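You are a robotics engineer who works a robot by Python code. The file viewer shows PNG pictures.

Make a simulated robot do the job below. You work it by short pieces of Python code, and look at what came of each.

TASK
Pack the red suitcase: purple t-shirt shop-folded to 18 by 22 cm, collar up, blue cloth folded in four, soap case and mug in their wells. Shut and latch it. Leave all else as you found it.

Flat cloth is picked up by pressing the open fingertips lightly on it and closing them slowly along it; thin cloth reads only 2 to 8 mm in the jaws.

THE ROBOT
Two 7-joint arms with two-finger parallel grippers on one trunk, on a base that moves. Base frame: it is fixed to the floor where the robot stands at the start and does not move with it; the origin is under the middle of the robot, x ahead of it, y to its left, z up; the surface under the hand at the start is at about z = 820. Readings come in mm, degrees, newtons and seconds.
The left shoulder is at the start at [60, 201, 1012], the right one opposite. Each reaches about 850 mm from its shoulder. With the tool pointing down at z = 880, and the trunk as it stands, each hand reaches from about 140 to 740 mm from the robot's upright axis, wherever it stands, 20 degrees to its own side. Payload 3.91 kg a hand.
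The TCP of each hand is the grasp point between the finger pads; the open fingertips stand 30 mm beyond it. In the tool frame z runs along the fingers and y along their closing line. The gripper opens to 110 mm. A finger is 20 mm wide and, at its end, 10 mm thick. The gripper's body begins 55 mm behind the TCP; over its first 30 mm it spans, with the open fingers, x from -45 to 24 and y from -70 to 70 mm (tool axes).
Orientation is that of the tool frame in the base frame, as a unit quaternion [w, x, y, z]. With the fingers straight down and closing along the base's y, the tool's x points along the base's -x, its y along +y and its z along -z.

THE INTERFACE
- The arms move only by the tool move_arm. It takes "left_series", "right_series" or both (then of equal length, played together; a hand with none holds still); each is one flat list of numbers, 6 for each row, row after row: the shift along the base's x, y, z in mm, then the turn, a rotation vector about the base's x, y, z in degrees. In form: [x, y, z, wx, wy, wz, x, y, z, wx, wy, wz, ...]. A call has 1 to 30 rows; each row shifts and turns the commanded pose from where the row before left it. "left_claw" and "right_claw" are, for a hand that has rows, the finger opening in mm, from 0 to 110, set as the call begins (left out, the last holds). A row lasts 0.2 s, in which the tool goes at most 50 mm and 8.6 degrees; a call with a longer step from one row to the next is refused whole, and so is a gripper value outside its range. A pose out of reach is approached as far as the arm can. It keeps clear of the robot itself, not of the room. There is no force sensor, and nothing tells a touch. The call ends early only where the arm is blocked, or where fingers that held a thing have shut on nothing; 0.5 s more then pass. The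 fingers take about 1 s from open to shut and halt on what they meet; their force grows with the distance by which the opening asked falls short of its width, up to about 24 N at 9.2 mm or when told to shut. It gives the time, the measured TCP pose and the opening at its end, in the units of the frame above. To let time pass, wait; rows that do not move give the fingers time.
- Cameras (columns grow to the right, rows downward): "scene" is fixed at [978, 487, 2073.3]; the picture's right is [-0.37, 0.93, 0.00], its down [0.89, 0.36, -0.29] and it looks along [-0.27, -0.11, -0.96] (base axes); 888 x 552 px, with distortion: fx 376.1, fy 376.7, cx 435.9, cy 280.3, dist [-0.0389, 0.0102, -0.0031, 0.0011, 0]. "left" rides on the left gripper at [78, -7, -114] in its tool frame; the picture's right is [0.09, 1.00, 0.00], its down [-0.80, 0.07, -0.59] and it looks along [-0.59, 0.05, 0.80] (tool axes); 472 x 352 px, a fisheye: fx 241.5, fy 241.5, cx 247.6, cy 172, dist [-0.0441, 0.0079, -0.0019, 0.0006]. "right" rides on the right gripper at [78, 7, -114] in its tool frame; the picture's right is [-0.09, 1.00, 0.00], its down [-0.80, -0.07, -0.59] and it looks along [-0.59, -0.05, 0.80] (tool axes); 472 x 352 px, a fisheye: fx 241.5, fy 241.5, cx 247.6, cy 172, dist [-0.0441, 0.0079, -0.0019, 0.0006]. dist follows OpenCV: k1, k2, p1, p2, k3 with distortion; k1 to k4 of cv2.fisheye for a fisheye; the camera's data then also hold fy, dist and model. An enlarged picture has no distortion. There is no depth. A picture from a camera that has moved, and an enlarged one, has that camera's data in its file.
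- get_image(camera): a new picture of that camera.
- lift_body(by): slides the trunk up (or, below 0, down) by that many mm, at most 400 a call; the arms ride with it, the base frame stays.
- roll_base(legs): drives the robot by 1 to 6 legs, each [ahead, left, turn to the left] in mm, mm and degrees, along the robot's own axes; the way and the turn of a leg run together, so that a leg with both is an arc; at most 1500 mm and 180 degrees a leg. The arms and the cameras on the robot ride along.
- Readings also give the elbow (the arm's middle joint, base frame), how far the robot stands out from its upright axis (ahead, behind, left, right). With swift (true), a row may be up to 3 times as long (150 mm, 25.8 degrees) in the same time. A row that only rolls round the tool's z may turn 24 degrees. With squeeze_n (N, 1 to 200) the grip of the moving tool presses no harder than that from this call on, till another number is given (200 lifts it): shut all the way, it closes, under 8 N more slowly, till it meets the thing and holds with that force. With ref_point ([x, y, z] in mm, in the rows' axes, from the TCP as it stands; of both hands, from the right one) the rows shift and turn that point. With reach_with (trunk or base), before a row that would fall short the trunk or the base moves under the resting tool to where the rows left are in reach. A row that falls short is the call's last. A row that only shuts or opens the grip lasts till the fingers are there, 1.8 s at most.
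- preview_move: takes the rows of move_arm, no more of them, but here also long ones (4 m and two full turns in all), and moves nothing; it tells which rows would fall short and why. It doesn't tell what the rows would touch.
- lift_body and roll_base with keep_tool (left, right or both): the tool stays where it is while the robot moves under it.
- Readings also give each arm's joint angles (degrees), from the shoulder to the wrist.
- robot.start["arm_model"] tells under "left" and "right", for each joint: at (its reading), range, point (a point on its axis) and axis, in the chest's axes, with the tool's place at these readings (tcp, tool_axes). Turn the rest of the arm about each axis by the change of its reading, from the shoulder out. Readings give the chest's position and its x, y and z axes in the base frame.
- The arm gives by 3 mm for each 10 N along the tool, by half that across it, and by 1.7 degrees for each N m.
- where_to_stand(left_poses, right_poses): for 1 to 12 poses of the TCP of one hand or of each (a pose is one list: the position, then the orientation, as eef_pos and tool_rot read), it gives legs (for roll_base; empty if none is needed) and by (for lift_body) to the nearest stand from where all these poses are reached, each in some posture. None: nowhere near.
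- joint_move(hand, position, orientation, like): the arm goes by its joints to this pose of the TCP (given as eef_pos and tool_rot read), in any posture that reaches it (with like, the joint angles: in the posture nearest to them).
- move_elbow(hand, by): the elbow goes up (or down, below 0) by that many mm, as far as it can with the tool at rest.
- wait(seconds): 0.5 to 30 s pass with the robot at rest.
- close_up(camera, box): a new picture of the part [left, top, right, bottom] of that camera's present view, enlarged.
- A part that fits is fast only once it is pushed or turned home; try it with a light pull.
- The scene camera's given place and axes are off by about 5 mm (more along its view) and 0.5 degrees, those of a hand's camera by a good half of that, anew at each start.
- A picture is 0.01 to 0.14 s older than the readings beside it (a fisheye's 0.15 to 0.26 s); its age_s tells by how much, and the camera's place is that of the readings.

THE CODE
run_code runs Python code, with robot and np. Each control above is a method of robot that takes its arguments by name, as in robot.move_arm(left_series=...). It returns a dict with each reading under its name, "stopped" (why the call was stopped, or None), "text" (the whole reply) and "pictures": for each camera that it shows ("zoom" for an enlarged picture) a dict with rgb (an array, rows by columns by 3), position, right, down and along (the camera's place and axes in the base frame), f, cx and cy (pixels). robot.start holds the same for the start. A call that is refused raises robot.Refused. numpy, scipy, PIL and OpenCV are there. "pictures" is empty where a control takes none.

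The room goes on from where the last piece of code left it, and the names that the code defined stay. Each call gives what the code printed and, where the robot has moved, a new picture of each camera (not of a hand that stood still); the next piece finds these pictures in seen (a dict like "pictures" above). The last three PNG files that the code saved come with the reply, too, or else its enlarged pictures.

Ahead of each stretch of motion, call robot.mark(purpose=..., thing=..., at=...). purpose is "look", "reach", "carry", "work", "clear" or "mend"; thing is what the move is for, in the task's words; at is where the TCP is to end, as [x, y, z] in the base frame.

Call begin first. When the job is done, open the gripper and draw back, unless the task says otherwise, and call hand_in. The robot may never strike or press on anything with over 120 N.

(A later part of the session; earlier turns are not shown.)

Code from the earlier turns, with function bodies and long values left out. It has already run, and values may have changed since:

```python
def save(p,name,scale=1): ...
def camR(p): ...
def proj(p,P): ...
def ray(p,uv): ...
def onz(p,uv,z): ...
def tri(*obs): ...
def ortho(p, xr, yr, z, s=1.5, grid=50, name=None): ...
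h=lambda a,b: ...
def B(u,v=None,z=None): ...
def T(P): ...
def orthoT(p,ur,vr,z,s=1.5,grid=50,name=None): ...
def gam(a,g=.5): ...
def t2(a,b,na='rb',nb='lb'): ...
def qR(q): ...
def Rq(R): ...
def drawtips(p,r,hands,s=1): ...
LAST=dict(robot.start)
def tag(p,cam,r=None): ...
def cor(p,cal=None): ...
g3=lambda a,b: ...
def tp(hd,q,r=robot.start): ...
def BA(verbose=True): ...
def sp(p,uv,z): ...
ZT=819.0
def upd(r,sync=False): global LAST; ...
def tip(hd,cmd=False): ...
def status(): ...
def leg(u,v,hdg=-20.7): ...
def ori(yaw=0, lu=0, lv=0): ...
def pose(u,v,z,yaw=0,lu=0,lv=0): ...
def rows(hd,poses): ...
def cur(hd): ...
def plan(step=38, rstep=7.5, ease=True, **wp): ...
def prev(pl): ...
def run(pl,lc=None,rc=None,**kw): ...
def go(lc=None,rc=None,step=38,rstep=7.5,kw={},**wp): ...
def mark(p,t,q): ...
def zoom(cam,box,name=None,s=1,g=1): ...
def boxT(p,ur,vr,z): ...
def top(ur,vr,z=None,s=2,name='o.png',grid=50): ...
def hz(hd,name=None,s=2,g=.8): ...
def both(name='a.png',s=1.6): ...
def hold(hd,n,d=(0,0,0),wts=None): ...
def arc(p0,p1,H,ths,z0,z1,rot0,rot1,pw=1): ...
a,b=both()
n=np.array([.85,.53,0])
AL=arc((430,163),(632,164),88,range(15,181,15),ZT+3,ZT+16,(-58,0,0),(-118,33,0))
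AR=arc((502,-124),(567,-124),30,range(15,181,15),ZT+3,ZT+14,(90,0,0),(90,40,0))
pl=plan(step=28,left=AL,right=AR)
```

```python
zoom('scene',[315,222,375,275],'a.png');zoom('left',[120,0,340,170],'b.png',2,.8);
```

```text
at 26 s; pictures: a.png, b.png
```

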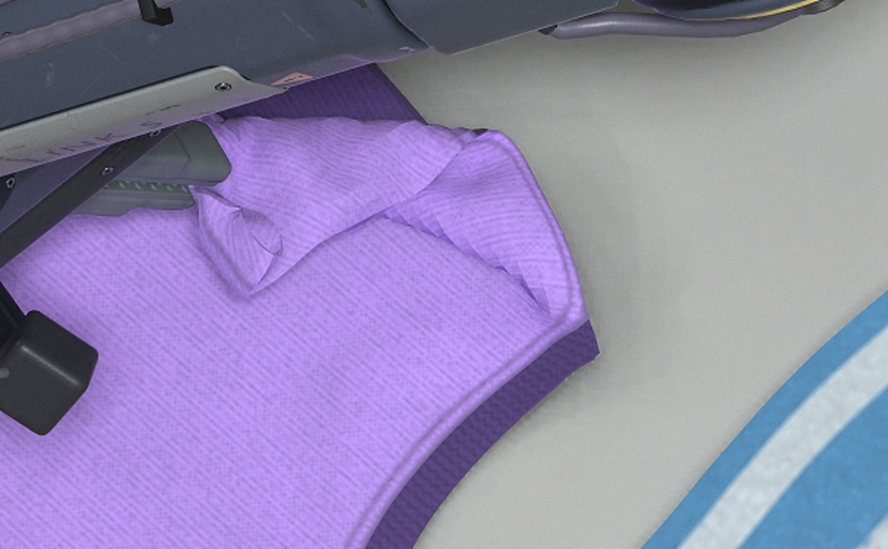

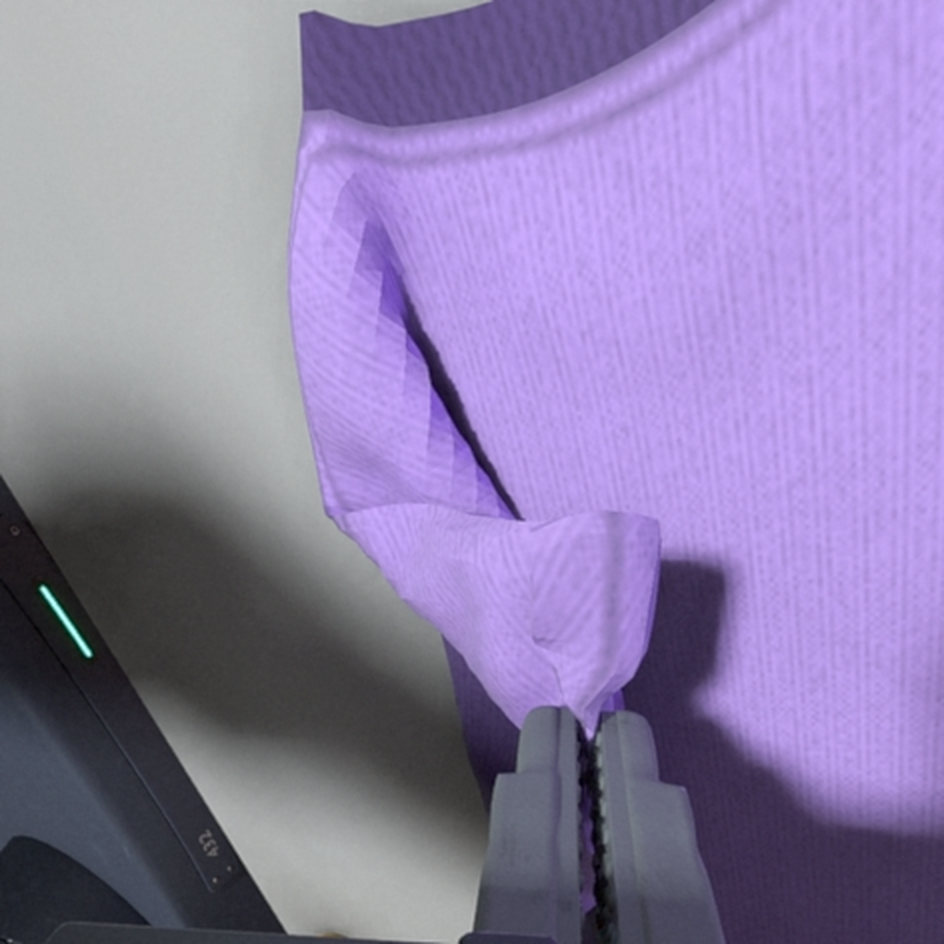

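```python
mark('mend','purple t-shirt',[424,172,ZT+5])
go(step=32,left=AL[8:1:-1]+[[432,168,ZT+30,-62,3],[427,171,ZT+14,-60],[425,172,ZT+6,-58]],right=AR[8:1:-1]+[[506,-124,ZT+16,90,6],[503,-124,ZT+11,90,4],[501,-124,ZT+9,90,3]])
run(dict(left=hold('left',2,-n*12+[0,0,-2],[.3,.7])),32)
go(left=[[410,170,ZT+24,-58],[404,188,ZT+24,-58]])
status();a,b=both();p=top((340,940),(-180,360),s=1.8)
save(orthoT(cor(a),(340,520),(90,270),ZT+5,4,20),'b.png')
```

```text
t 30.7 stopped None
left tip [402.5 188.4 844.1] cmd [404. 188. 843.] dR 0.1 w 31.6 q [-17.4, 26.5, 17.3, 131.2, -38.0, 41.8, 8.8]
right tip [ 500.2 -124.1  829.1] cmd [ 501. -124.  828.] dR 0.2 w 3.2 q [9.2, 25.3, 7.1, 116.2, -32.9, 46.0, -67.6]
base [110.8 114. ] -20.8 chest z 1012.5
at 31 s; pictures: scene, right, left, a.png, o.png, b.png
```

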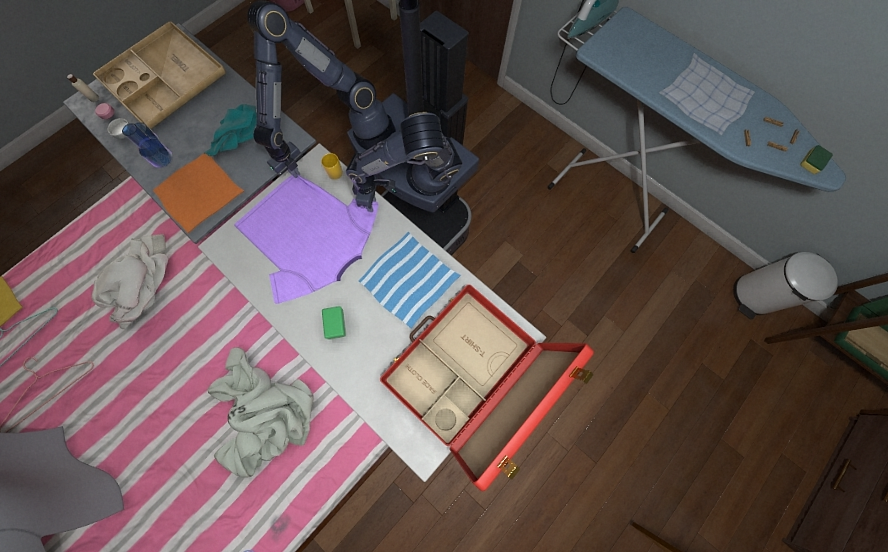

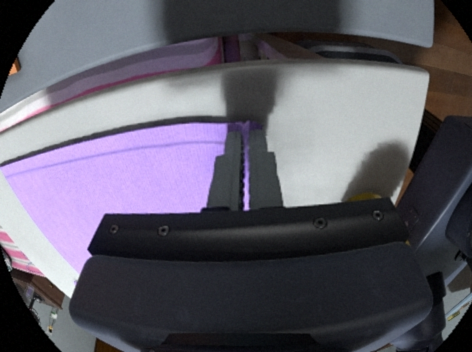

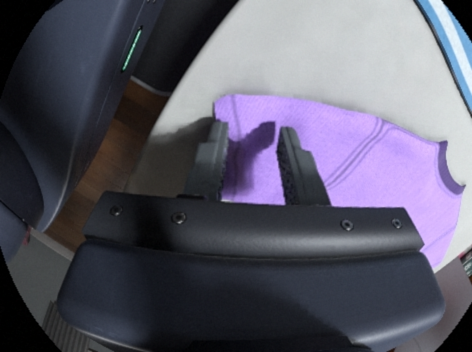

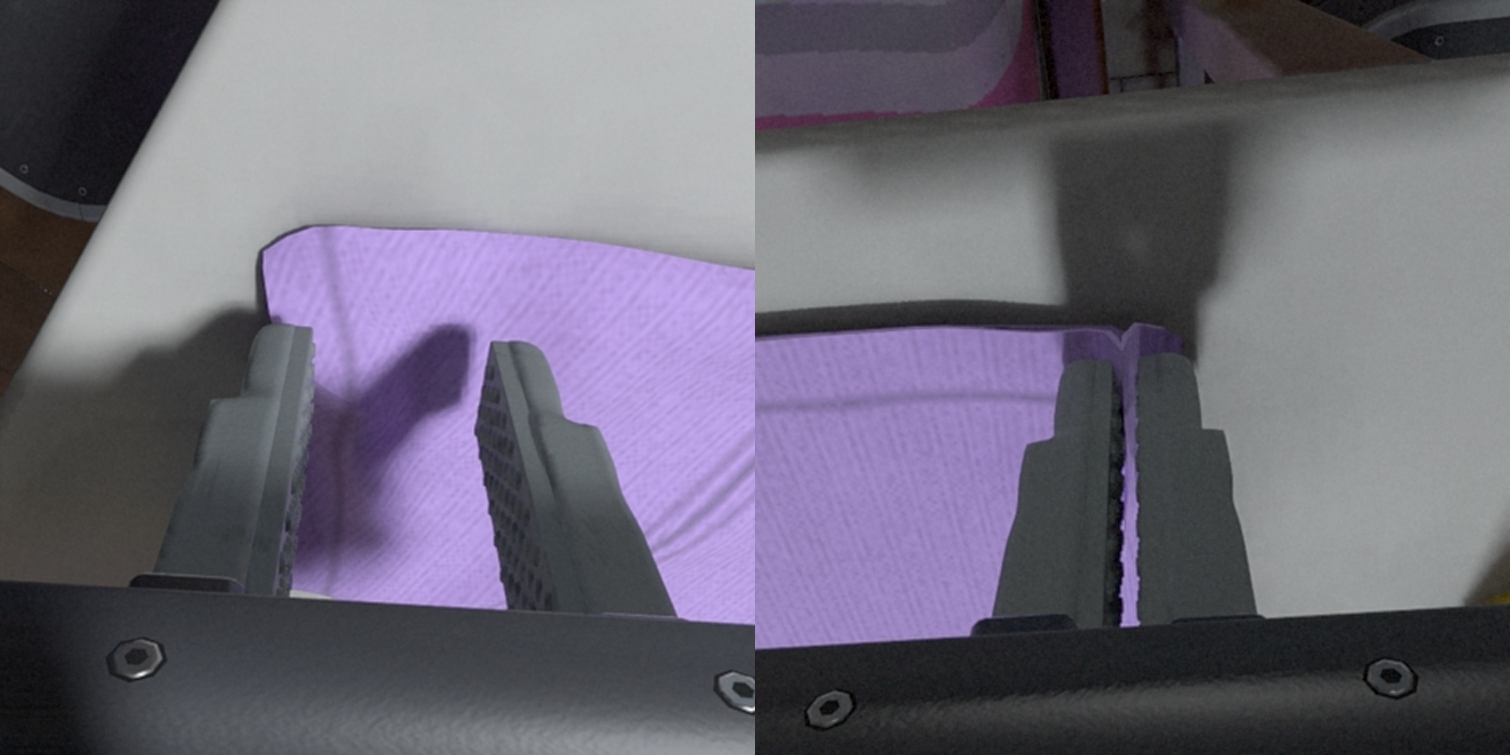

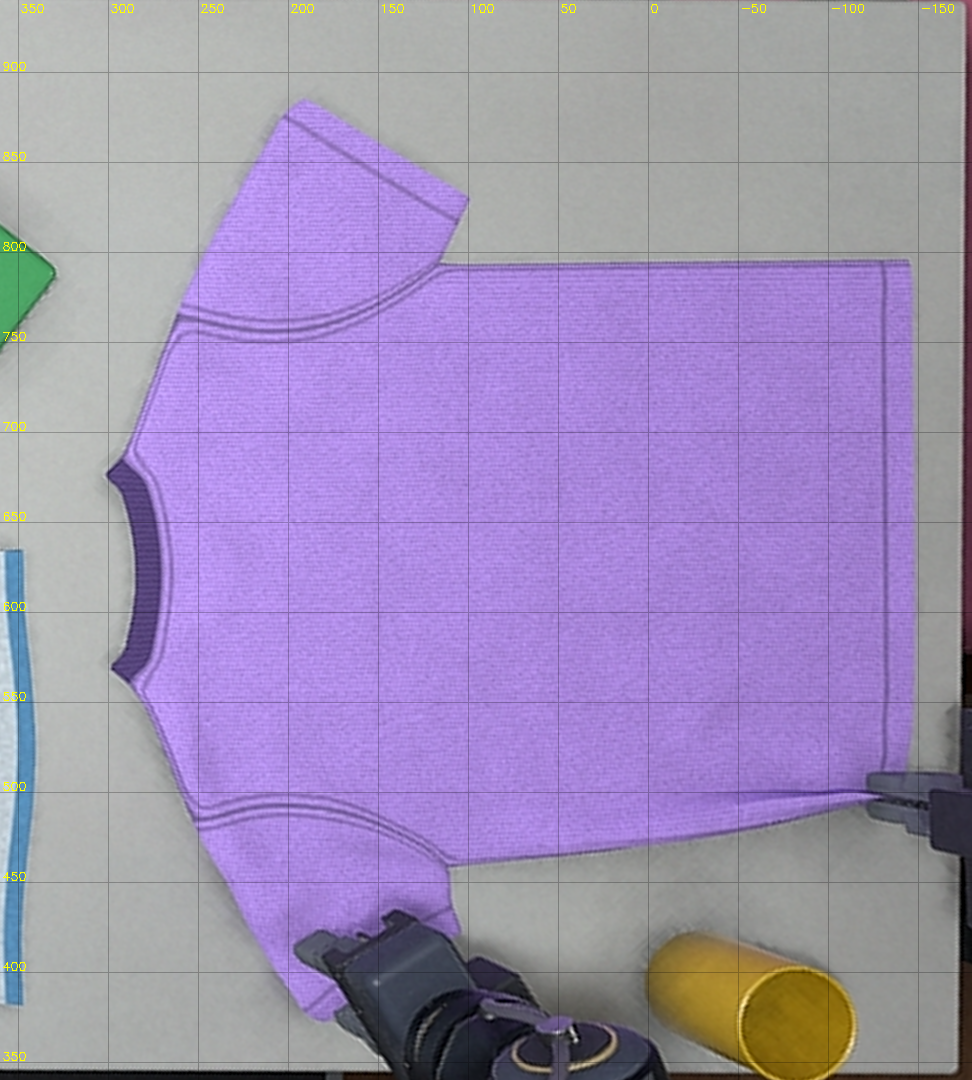

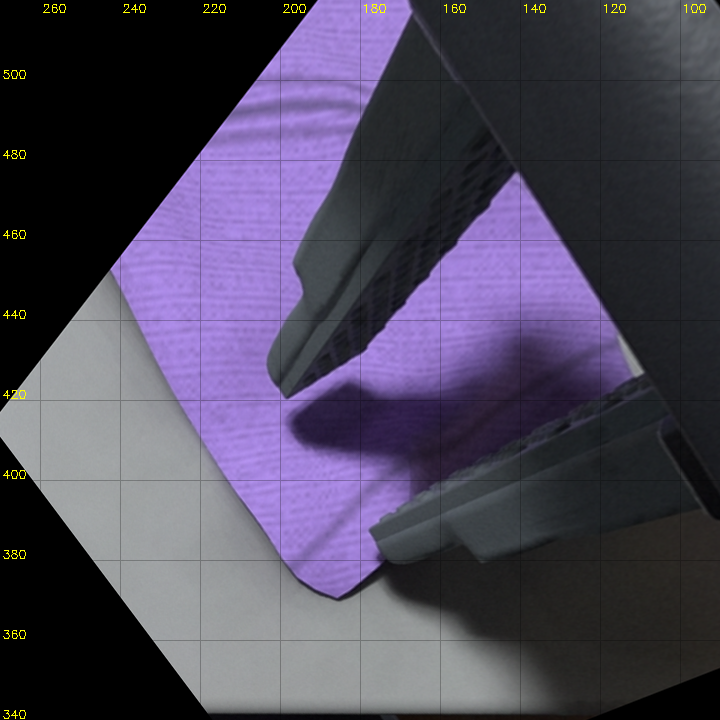

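```python
mark('work','purple t-shirt',[666,202,ZT+16])
go(step=14,left=[[390,195,ZT+12,-58],[390,195,ZT+1,-58]])
run(dict(left=hold('left',2,n*7,[.3,.7])),18)
run(dict(left=hold('left',3,n*6,[.3,.5,.2])),0);status()
AL=arc((399,202),(666,202),122,range(15,181,15),ZT+3,ZT+16,(-58,0,0),(-115,26,0))
AR=arc((501,-124),(567,-124),28,range(15,181,15),ZT+9,ZT+14,(90,3,0),(90,40,0))
pl=plan(step=30,left=AL,right=AR);prev(pl)
if LAST['left_grip_width']>1.5:
    go(step=30,left=AL[:10],right=AR[:10]);status()
both();p=top((340,940),(-180,360),s=1.8)
```

```text
t 33.8 stopped None
left tip [399.1 201.3 822. ] cmd [401.1 201.9 820. ] dR 0.5 w 4.1 q [-16.3, 28.4, 14.2, 134.0, -42.7, 36.4, 10.0]
right tip [ 500.1 -124.2  829.1] cmd [ 501. -124.  828.] dR 0.2 w 3.2 q [9.2, 25.3, 7.1, 116.2, -32.9, 46.0, -67.6]
base [110.8 114. ] -20.8 chest z 1012.5
15 rows: every row is in reach
t 36.9 stopped None
left tip [646.8 202.2 896.2] cmd [648.1 202.  895.1] dR 0.2 w 3.5 q [-3.7, 59.9, 24.8, 54.9, -30.5, 97.1, -75.4]
right tip [ 561.3 -124.1  847.4] cmd [ 562.6 -124.   846.7] dR 0.2 w 3.2 q [7.2, 50.0, 7.6, 74.4, -22.7, 91.7, -77.6]
base [110.8 114. ] -20.8 chest z 1012.5
at 37 s; pictures: scene, right, left, a.png, o.png
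```

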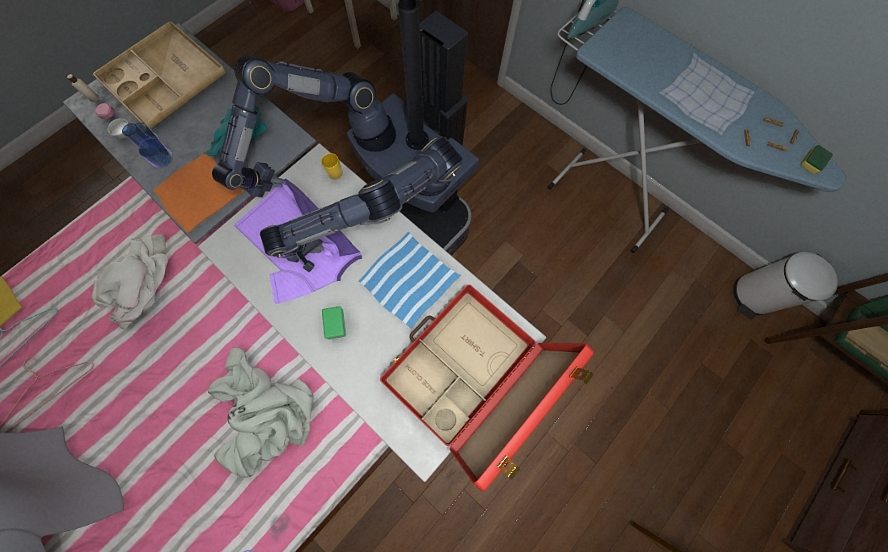

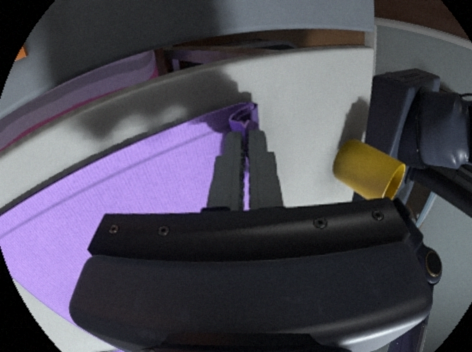

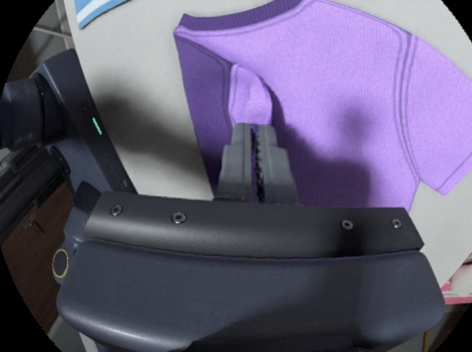

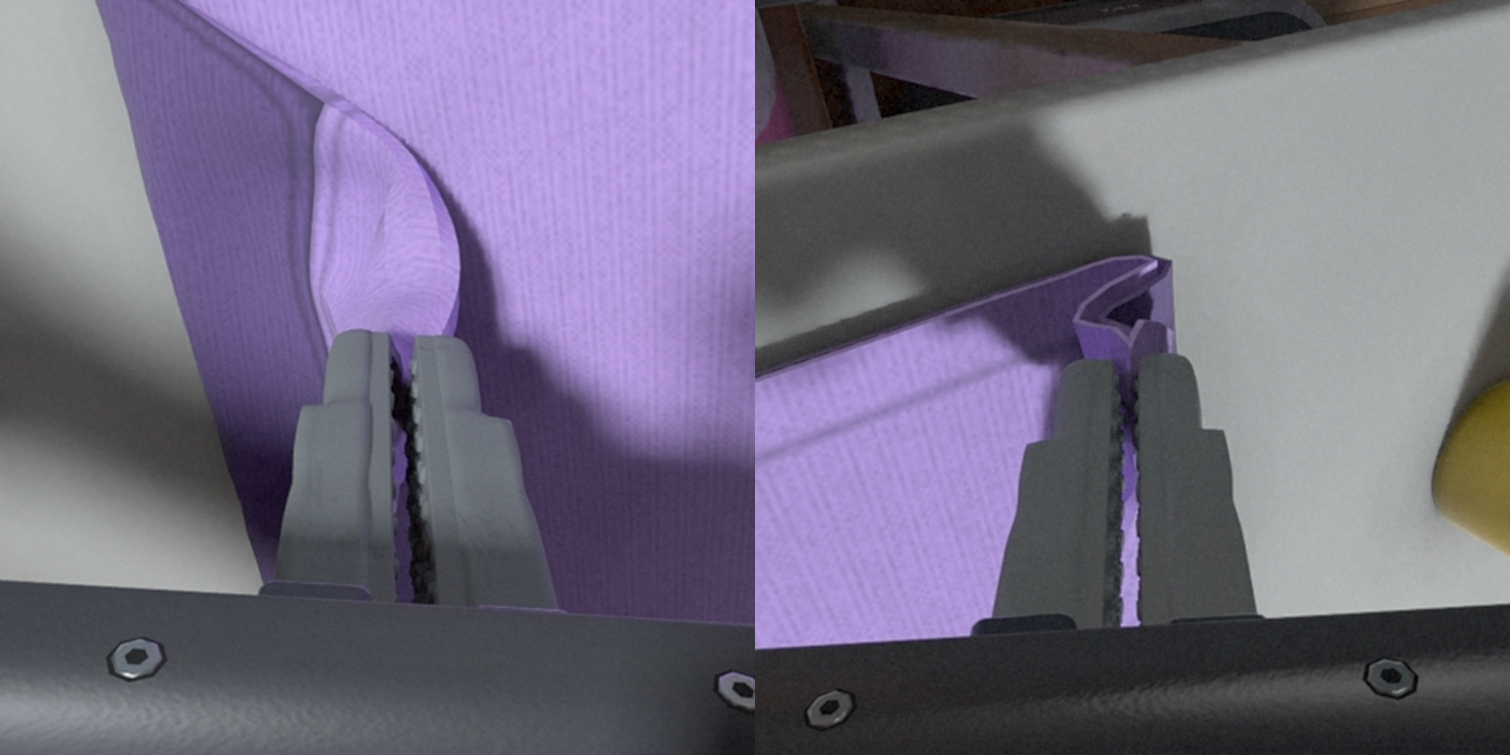

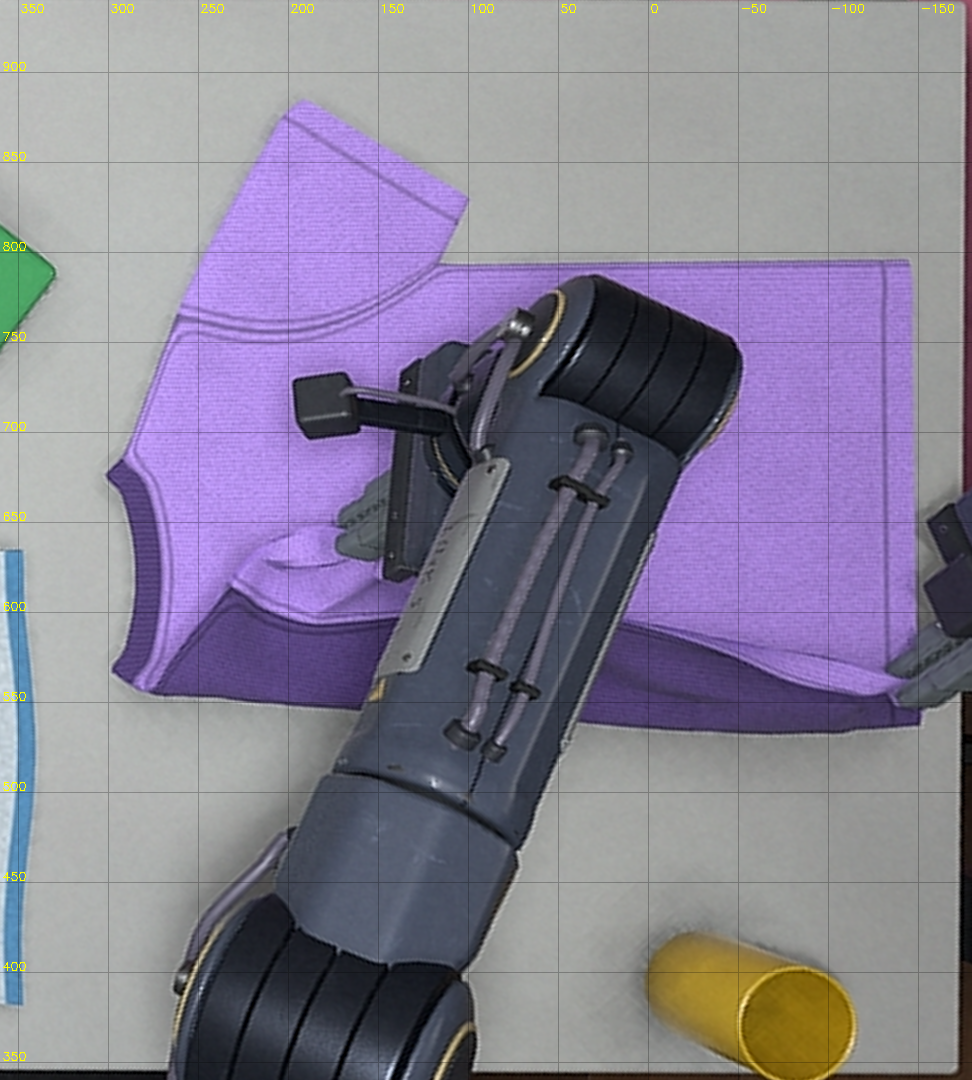

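```python
go(step=20,left=[[618,206,ZT+92,-100,18],[596,208,ZT+92,-98,18]]);status()
a=zoom('left',[120,0,340,170],'b.png',1.6,.8);p=top((440,840),(-180,360),s=1.8)
```

```text
t 38.4 stopped None
left tip [595.1 208.2 911.7] cmd [596. 208. 911.] dR 0.1 w 3.5 q [-1.2, 48.3, 26.6, 74.5, -29.5, 87.9, -62.5]
right tip [ 561.4 -124.1  847.4] cmd [ 562.6 -124.   846.7] dR 0.2 w 3.2 q [7.2, 50.0, 7.6, 74.3, -22.7, 91.7, -77.6]
base [110.8 114. ] -20.8 chest z 1012.4
at 39 s; pictures: scene, left, b.png, o.png
```

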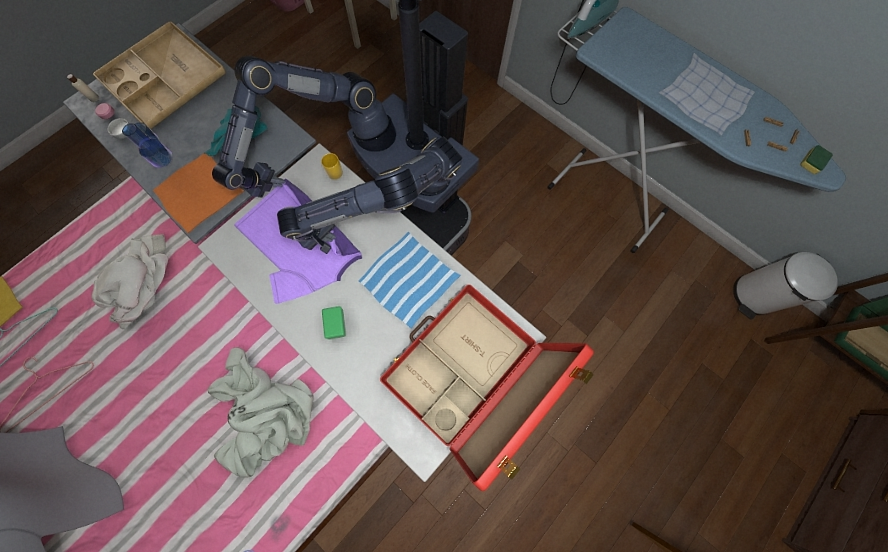

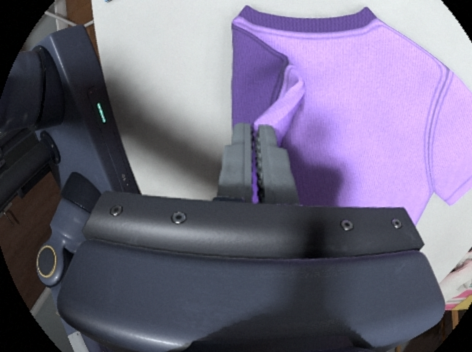

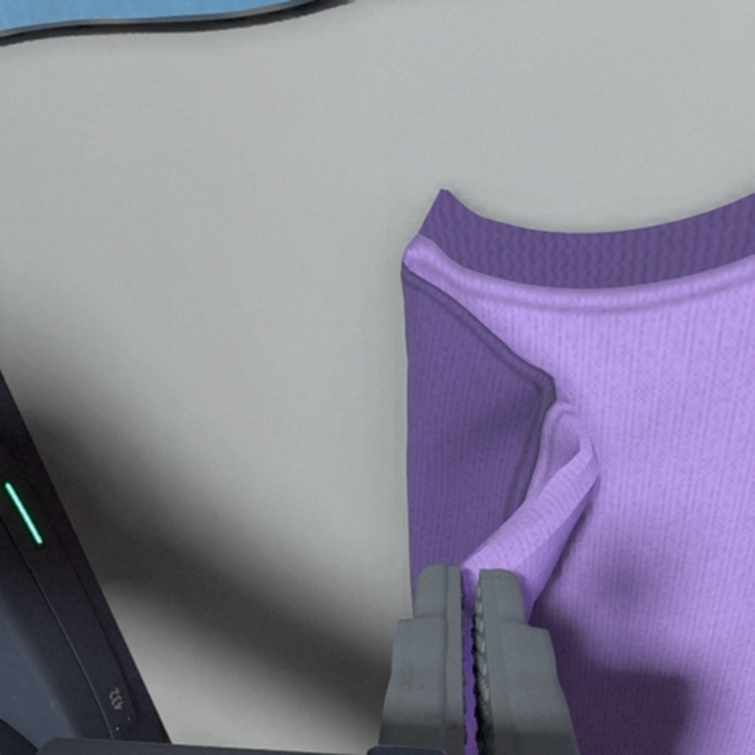

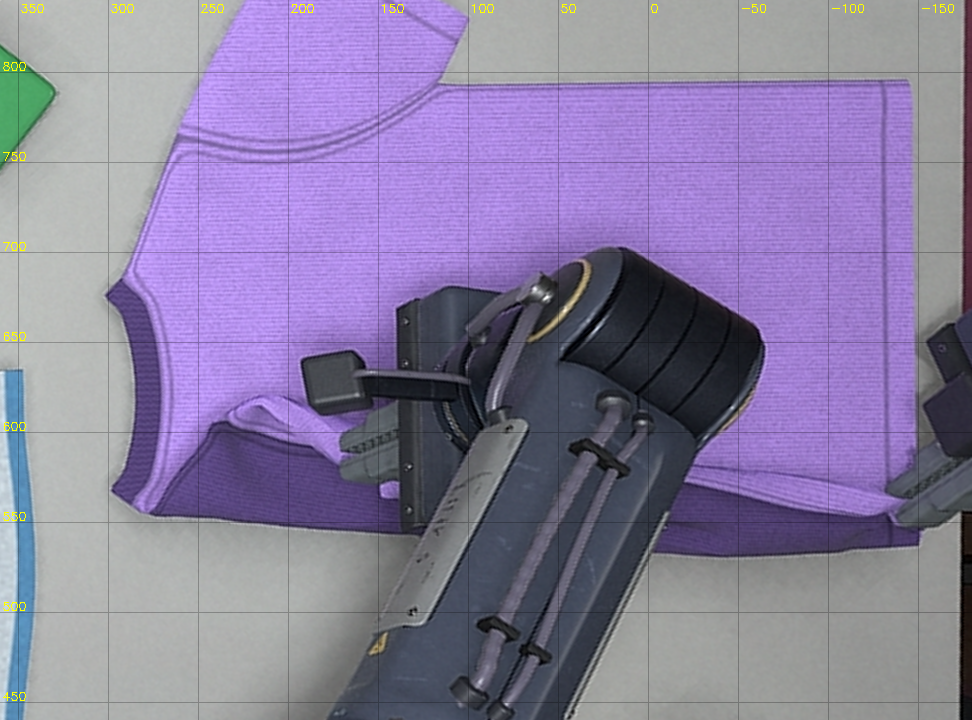

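```python
mark('mend','purple t-shirt',[650,208,ZT+50])
go(step=26,left=[[560,208,ZT+128,-92,12],[515,208,ZT+130,-84,6],[478,210,ZT+112,-78,2],[462,210,ZT+92,-76,0]]);status()
a=zoom('left',[120,0,340,170],'b.png',1.6,.8);p=top((440,840),(-180,360),s=1.8)
```

```text
t 40.6 stopped None
left tip [459.7 210.  912.3] cmd [462. 210. 911.] dR 0.3 w 3.5 q [-6.1, 20.3, 25.3, 118.8, -31.0, 57.6, -25.1]
right tip [ 561.4 -123.9  847.4] cmd [ 562.6 -124.   846.7] dR 0.2 w 3.2 q [7.2, 50.2, 7.6, 74.2, -22.7, 91.8, -77.6]
base [110.8 114. ] -20.8 chest z 1012.4
at 41 s; pictures: scene, left, b.png, o.png
```

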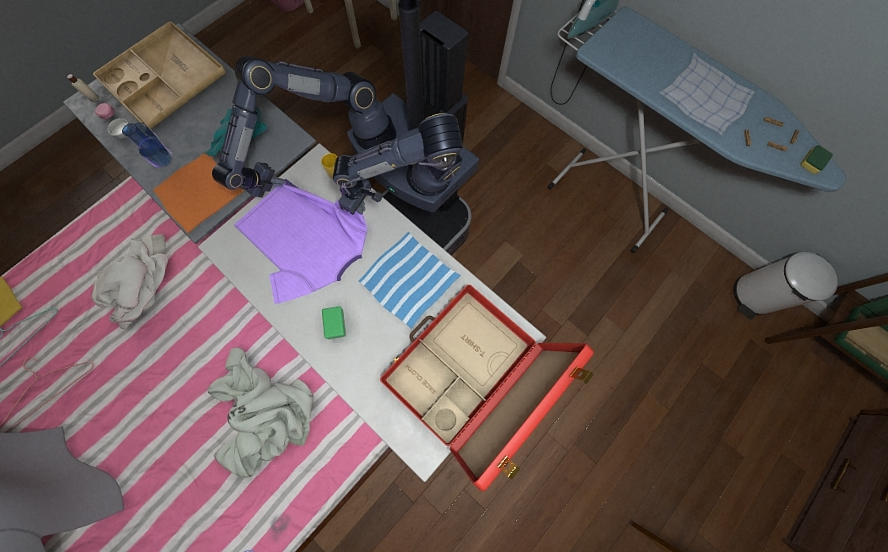

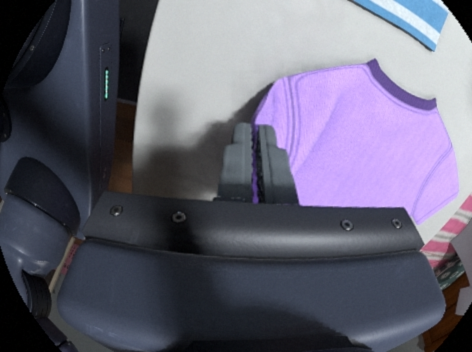

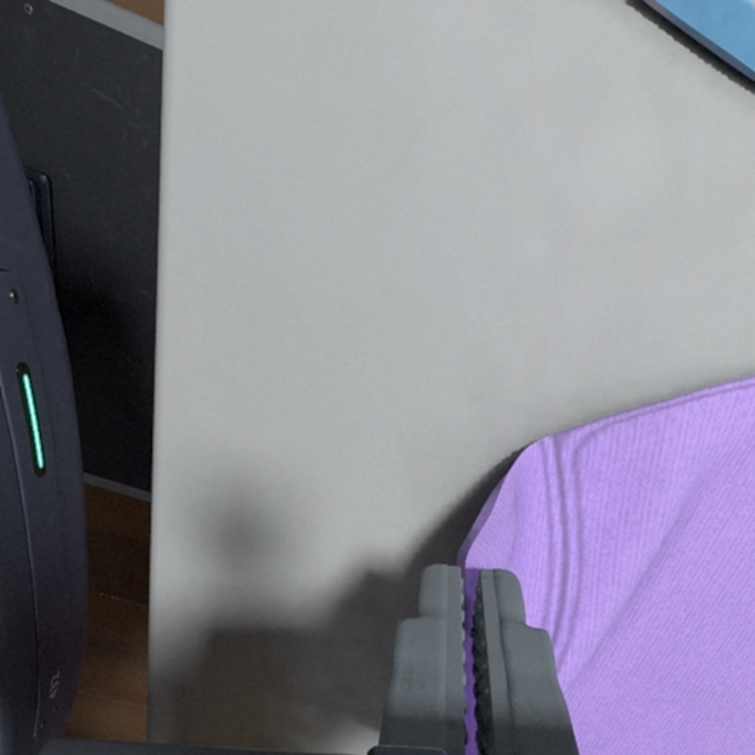

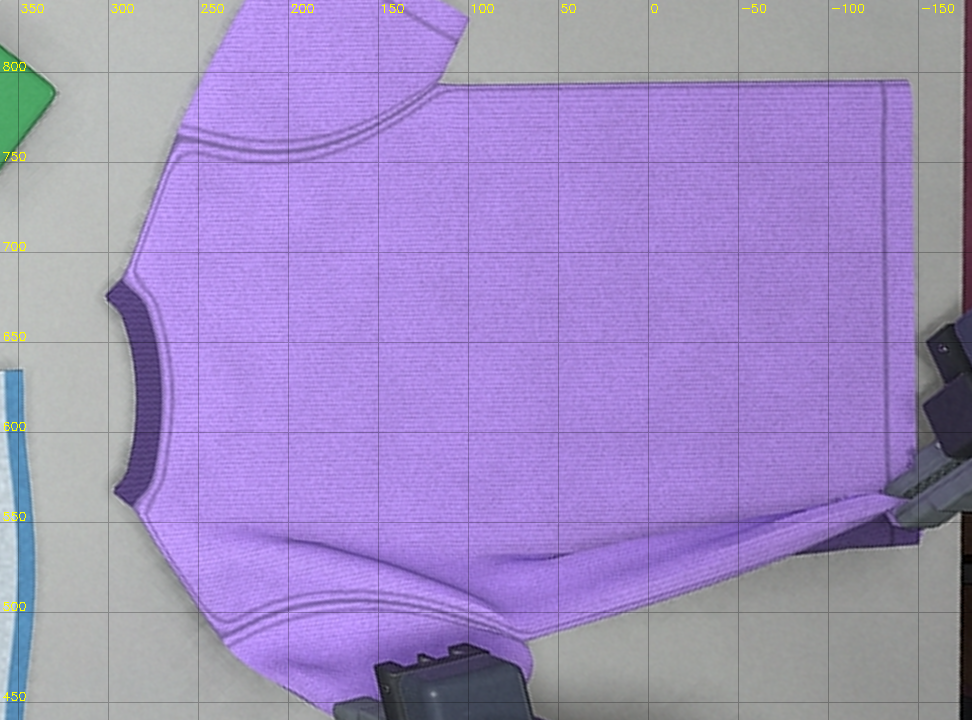

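```python
mark('work','purple t-shirt',[655,206,ZT+16])
go(step=28,left=[[495,212,ZT+108,-82,5],[535,212,ZT+113,-90,10],[578,211,ZT+103,-98,15],[616,209,ZT+78,-106,20],[636,207,ZT+52,-110,24]]);status()
a=zoom('left',[120,0,340,170],'b.png',1.6,.8);p=top((440,840),(-180,360),s=1.8)
```

```text
t 43.2 stopped None
left tip [634.7 206.6 871.4] cmd [636. 207. 871.] dR 0.3 w 3.5 q [-1.6, 61.3, 25.5, 57.9, -30.9, 95.6, -78.9]
right tip [ 561.6 -123.4  847.8] cmd [ 562.6 -124.   846.7] dR 0.5 w 3.2 q [7.3, 50.2, 7.7, 74.0, -22.5, 92.1, -77.9]
base [110.8 114. ] -20.8 chest z 1012.4
at 43 s; pictures: scene, left, b.png, o.png
```

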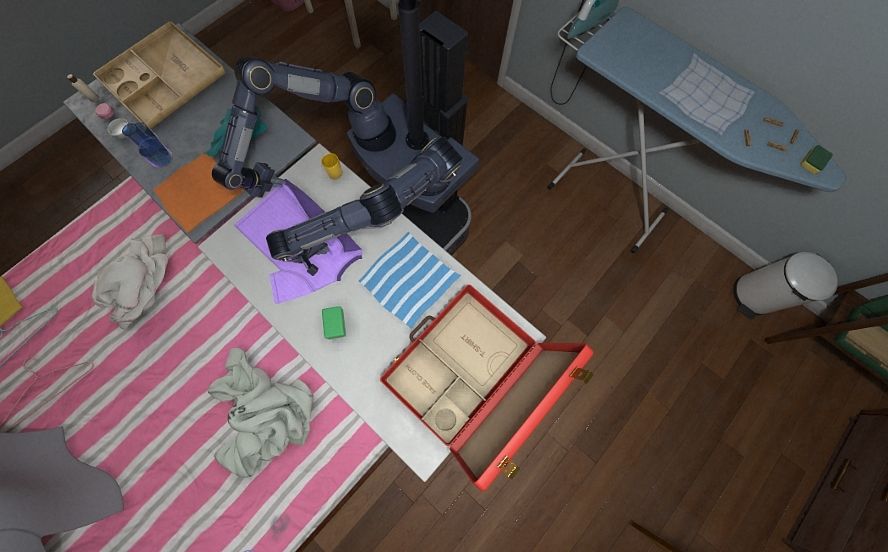

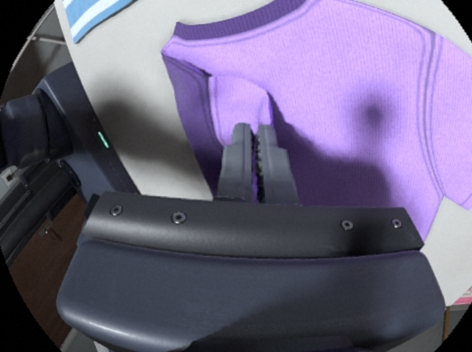

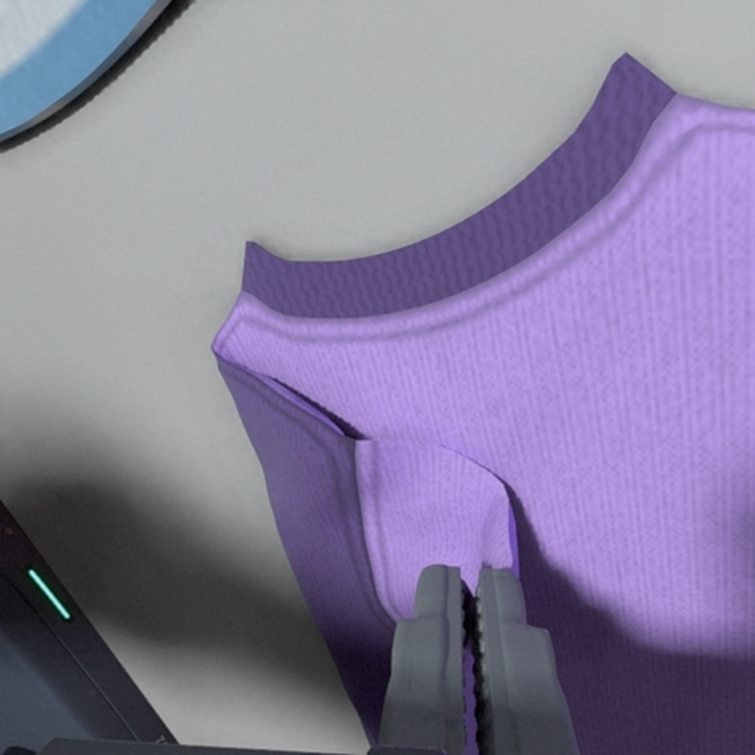

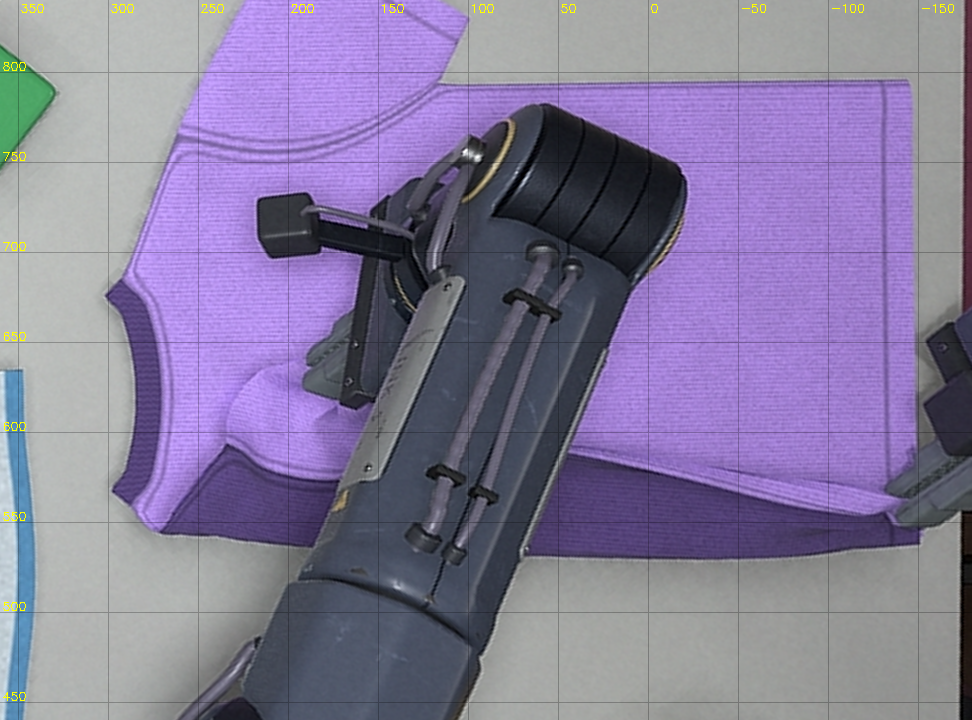

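```python
go(step=20,left=[[655,204,ZT+30,-113,25],[667,202,ZT+13,-115,26]],right=[[566,-124,ZT+19,90,38],[569,-124,ZT+13,90,40]])
mark('clear','purple t-shirt',[700,202,ZT+70])
run(dict(left=hold('left',2,(2,0,4)),right=hold('right',2,(2,0,6))),22,22)
status();both()
```

```text
t 45.6 stopped None
left tip [667.7 201.7 836.8] cmd [669. 202. 836.] dR 0.2 w 22.6 q [-3.2, 71.7, 24.7, 42.6, -32.9, 100.6, -88.6]
right tip [ 570.5 -124.7  839.2] cmd [ 571. -124.  838.] dR 0.2 w 22.2 q [7.1, 56.8, 6.9, 65.4, -22.1, 99.8, -79.1]
base [110.8 114. ] -20.8 chest z 1012.4
at 46 s; pictures: scene, right, left, a.png
```

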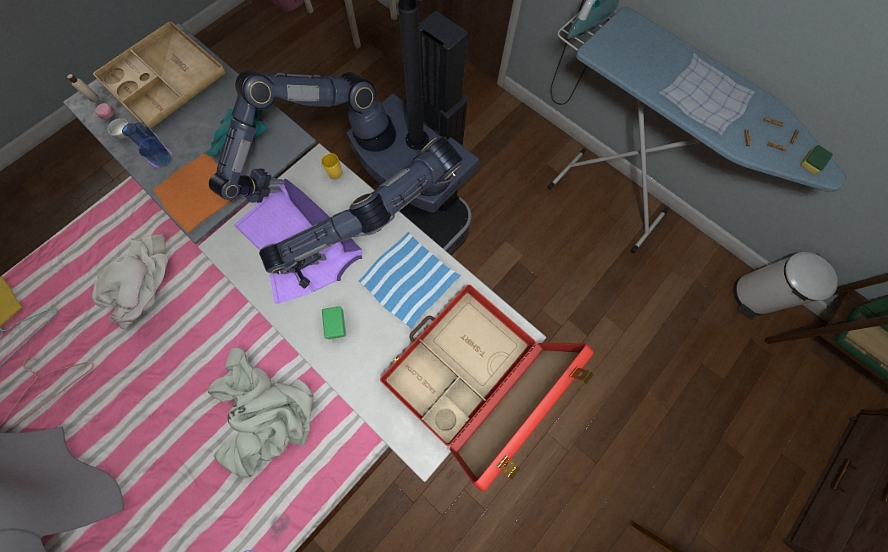

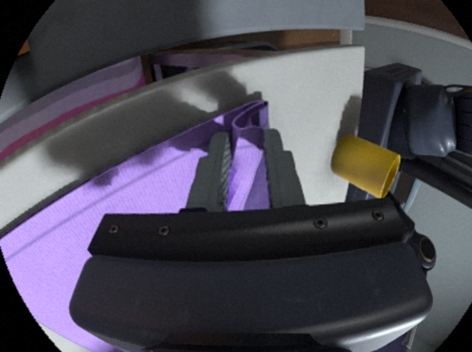

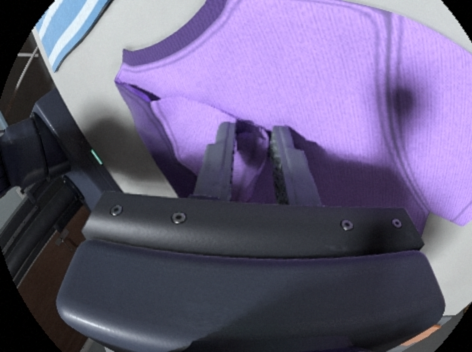

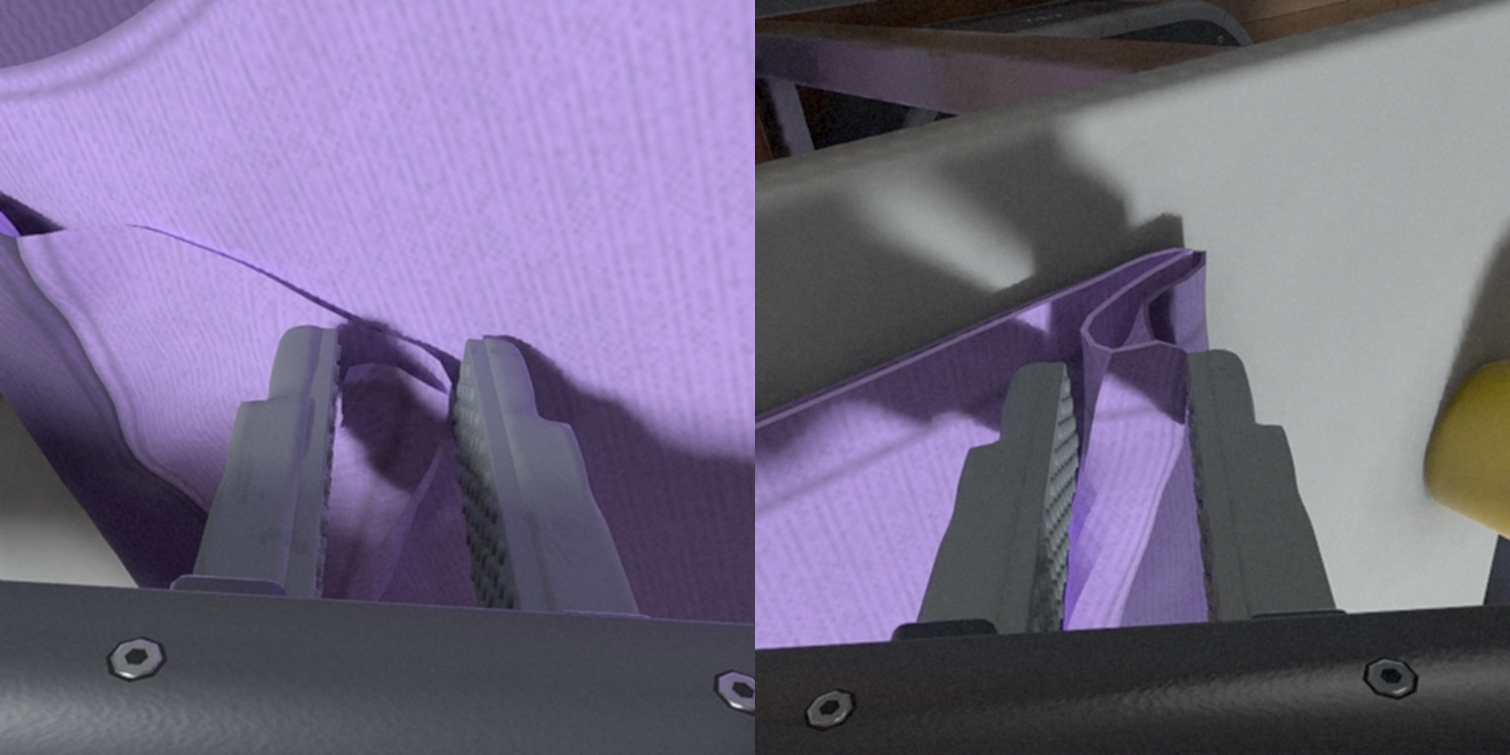

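```python
mark('work','purple t-shirt',[715,198,ZT+12])
go(step=14,left=[[667,201,ZT+15,-112,16],[672,200,ZT+12,-108,7],[694,198,ZT+11.5,-106,4],[716,194,ZT+11.5,-105,2]],
           right=[[567,-124,ZT+19,90,24],[566,-124,ZT+13,90,8],[592,-124,ZT+11.5,90,5],[618,-124,ZT+11.5,90,4]])
status();both();p=top((440,840),(-180,360),s=1.8)
```

```text
t 48.0 stopped None
left tip [714.5 194.1 831.5] cmd [716.  194.  830.5] dR 0.3 w 21.5 q [-3.0, 62.1, 22.9, 60.2, -40.8, 73.3, -72.2]
right tip [ 617.3 -124.1  831.5] cmd [ 618.  -124.   830.5] dR 0.4 w 22.2 q [7.7, 39.9, 8.2, 89.1, -29.8, 59.1, -73.3]
base [110.8 114. ] -20.8 chest z 1012.3
at 48 s; pictures: scene, right, left, a.png, o.png
```

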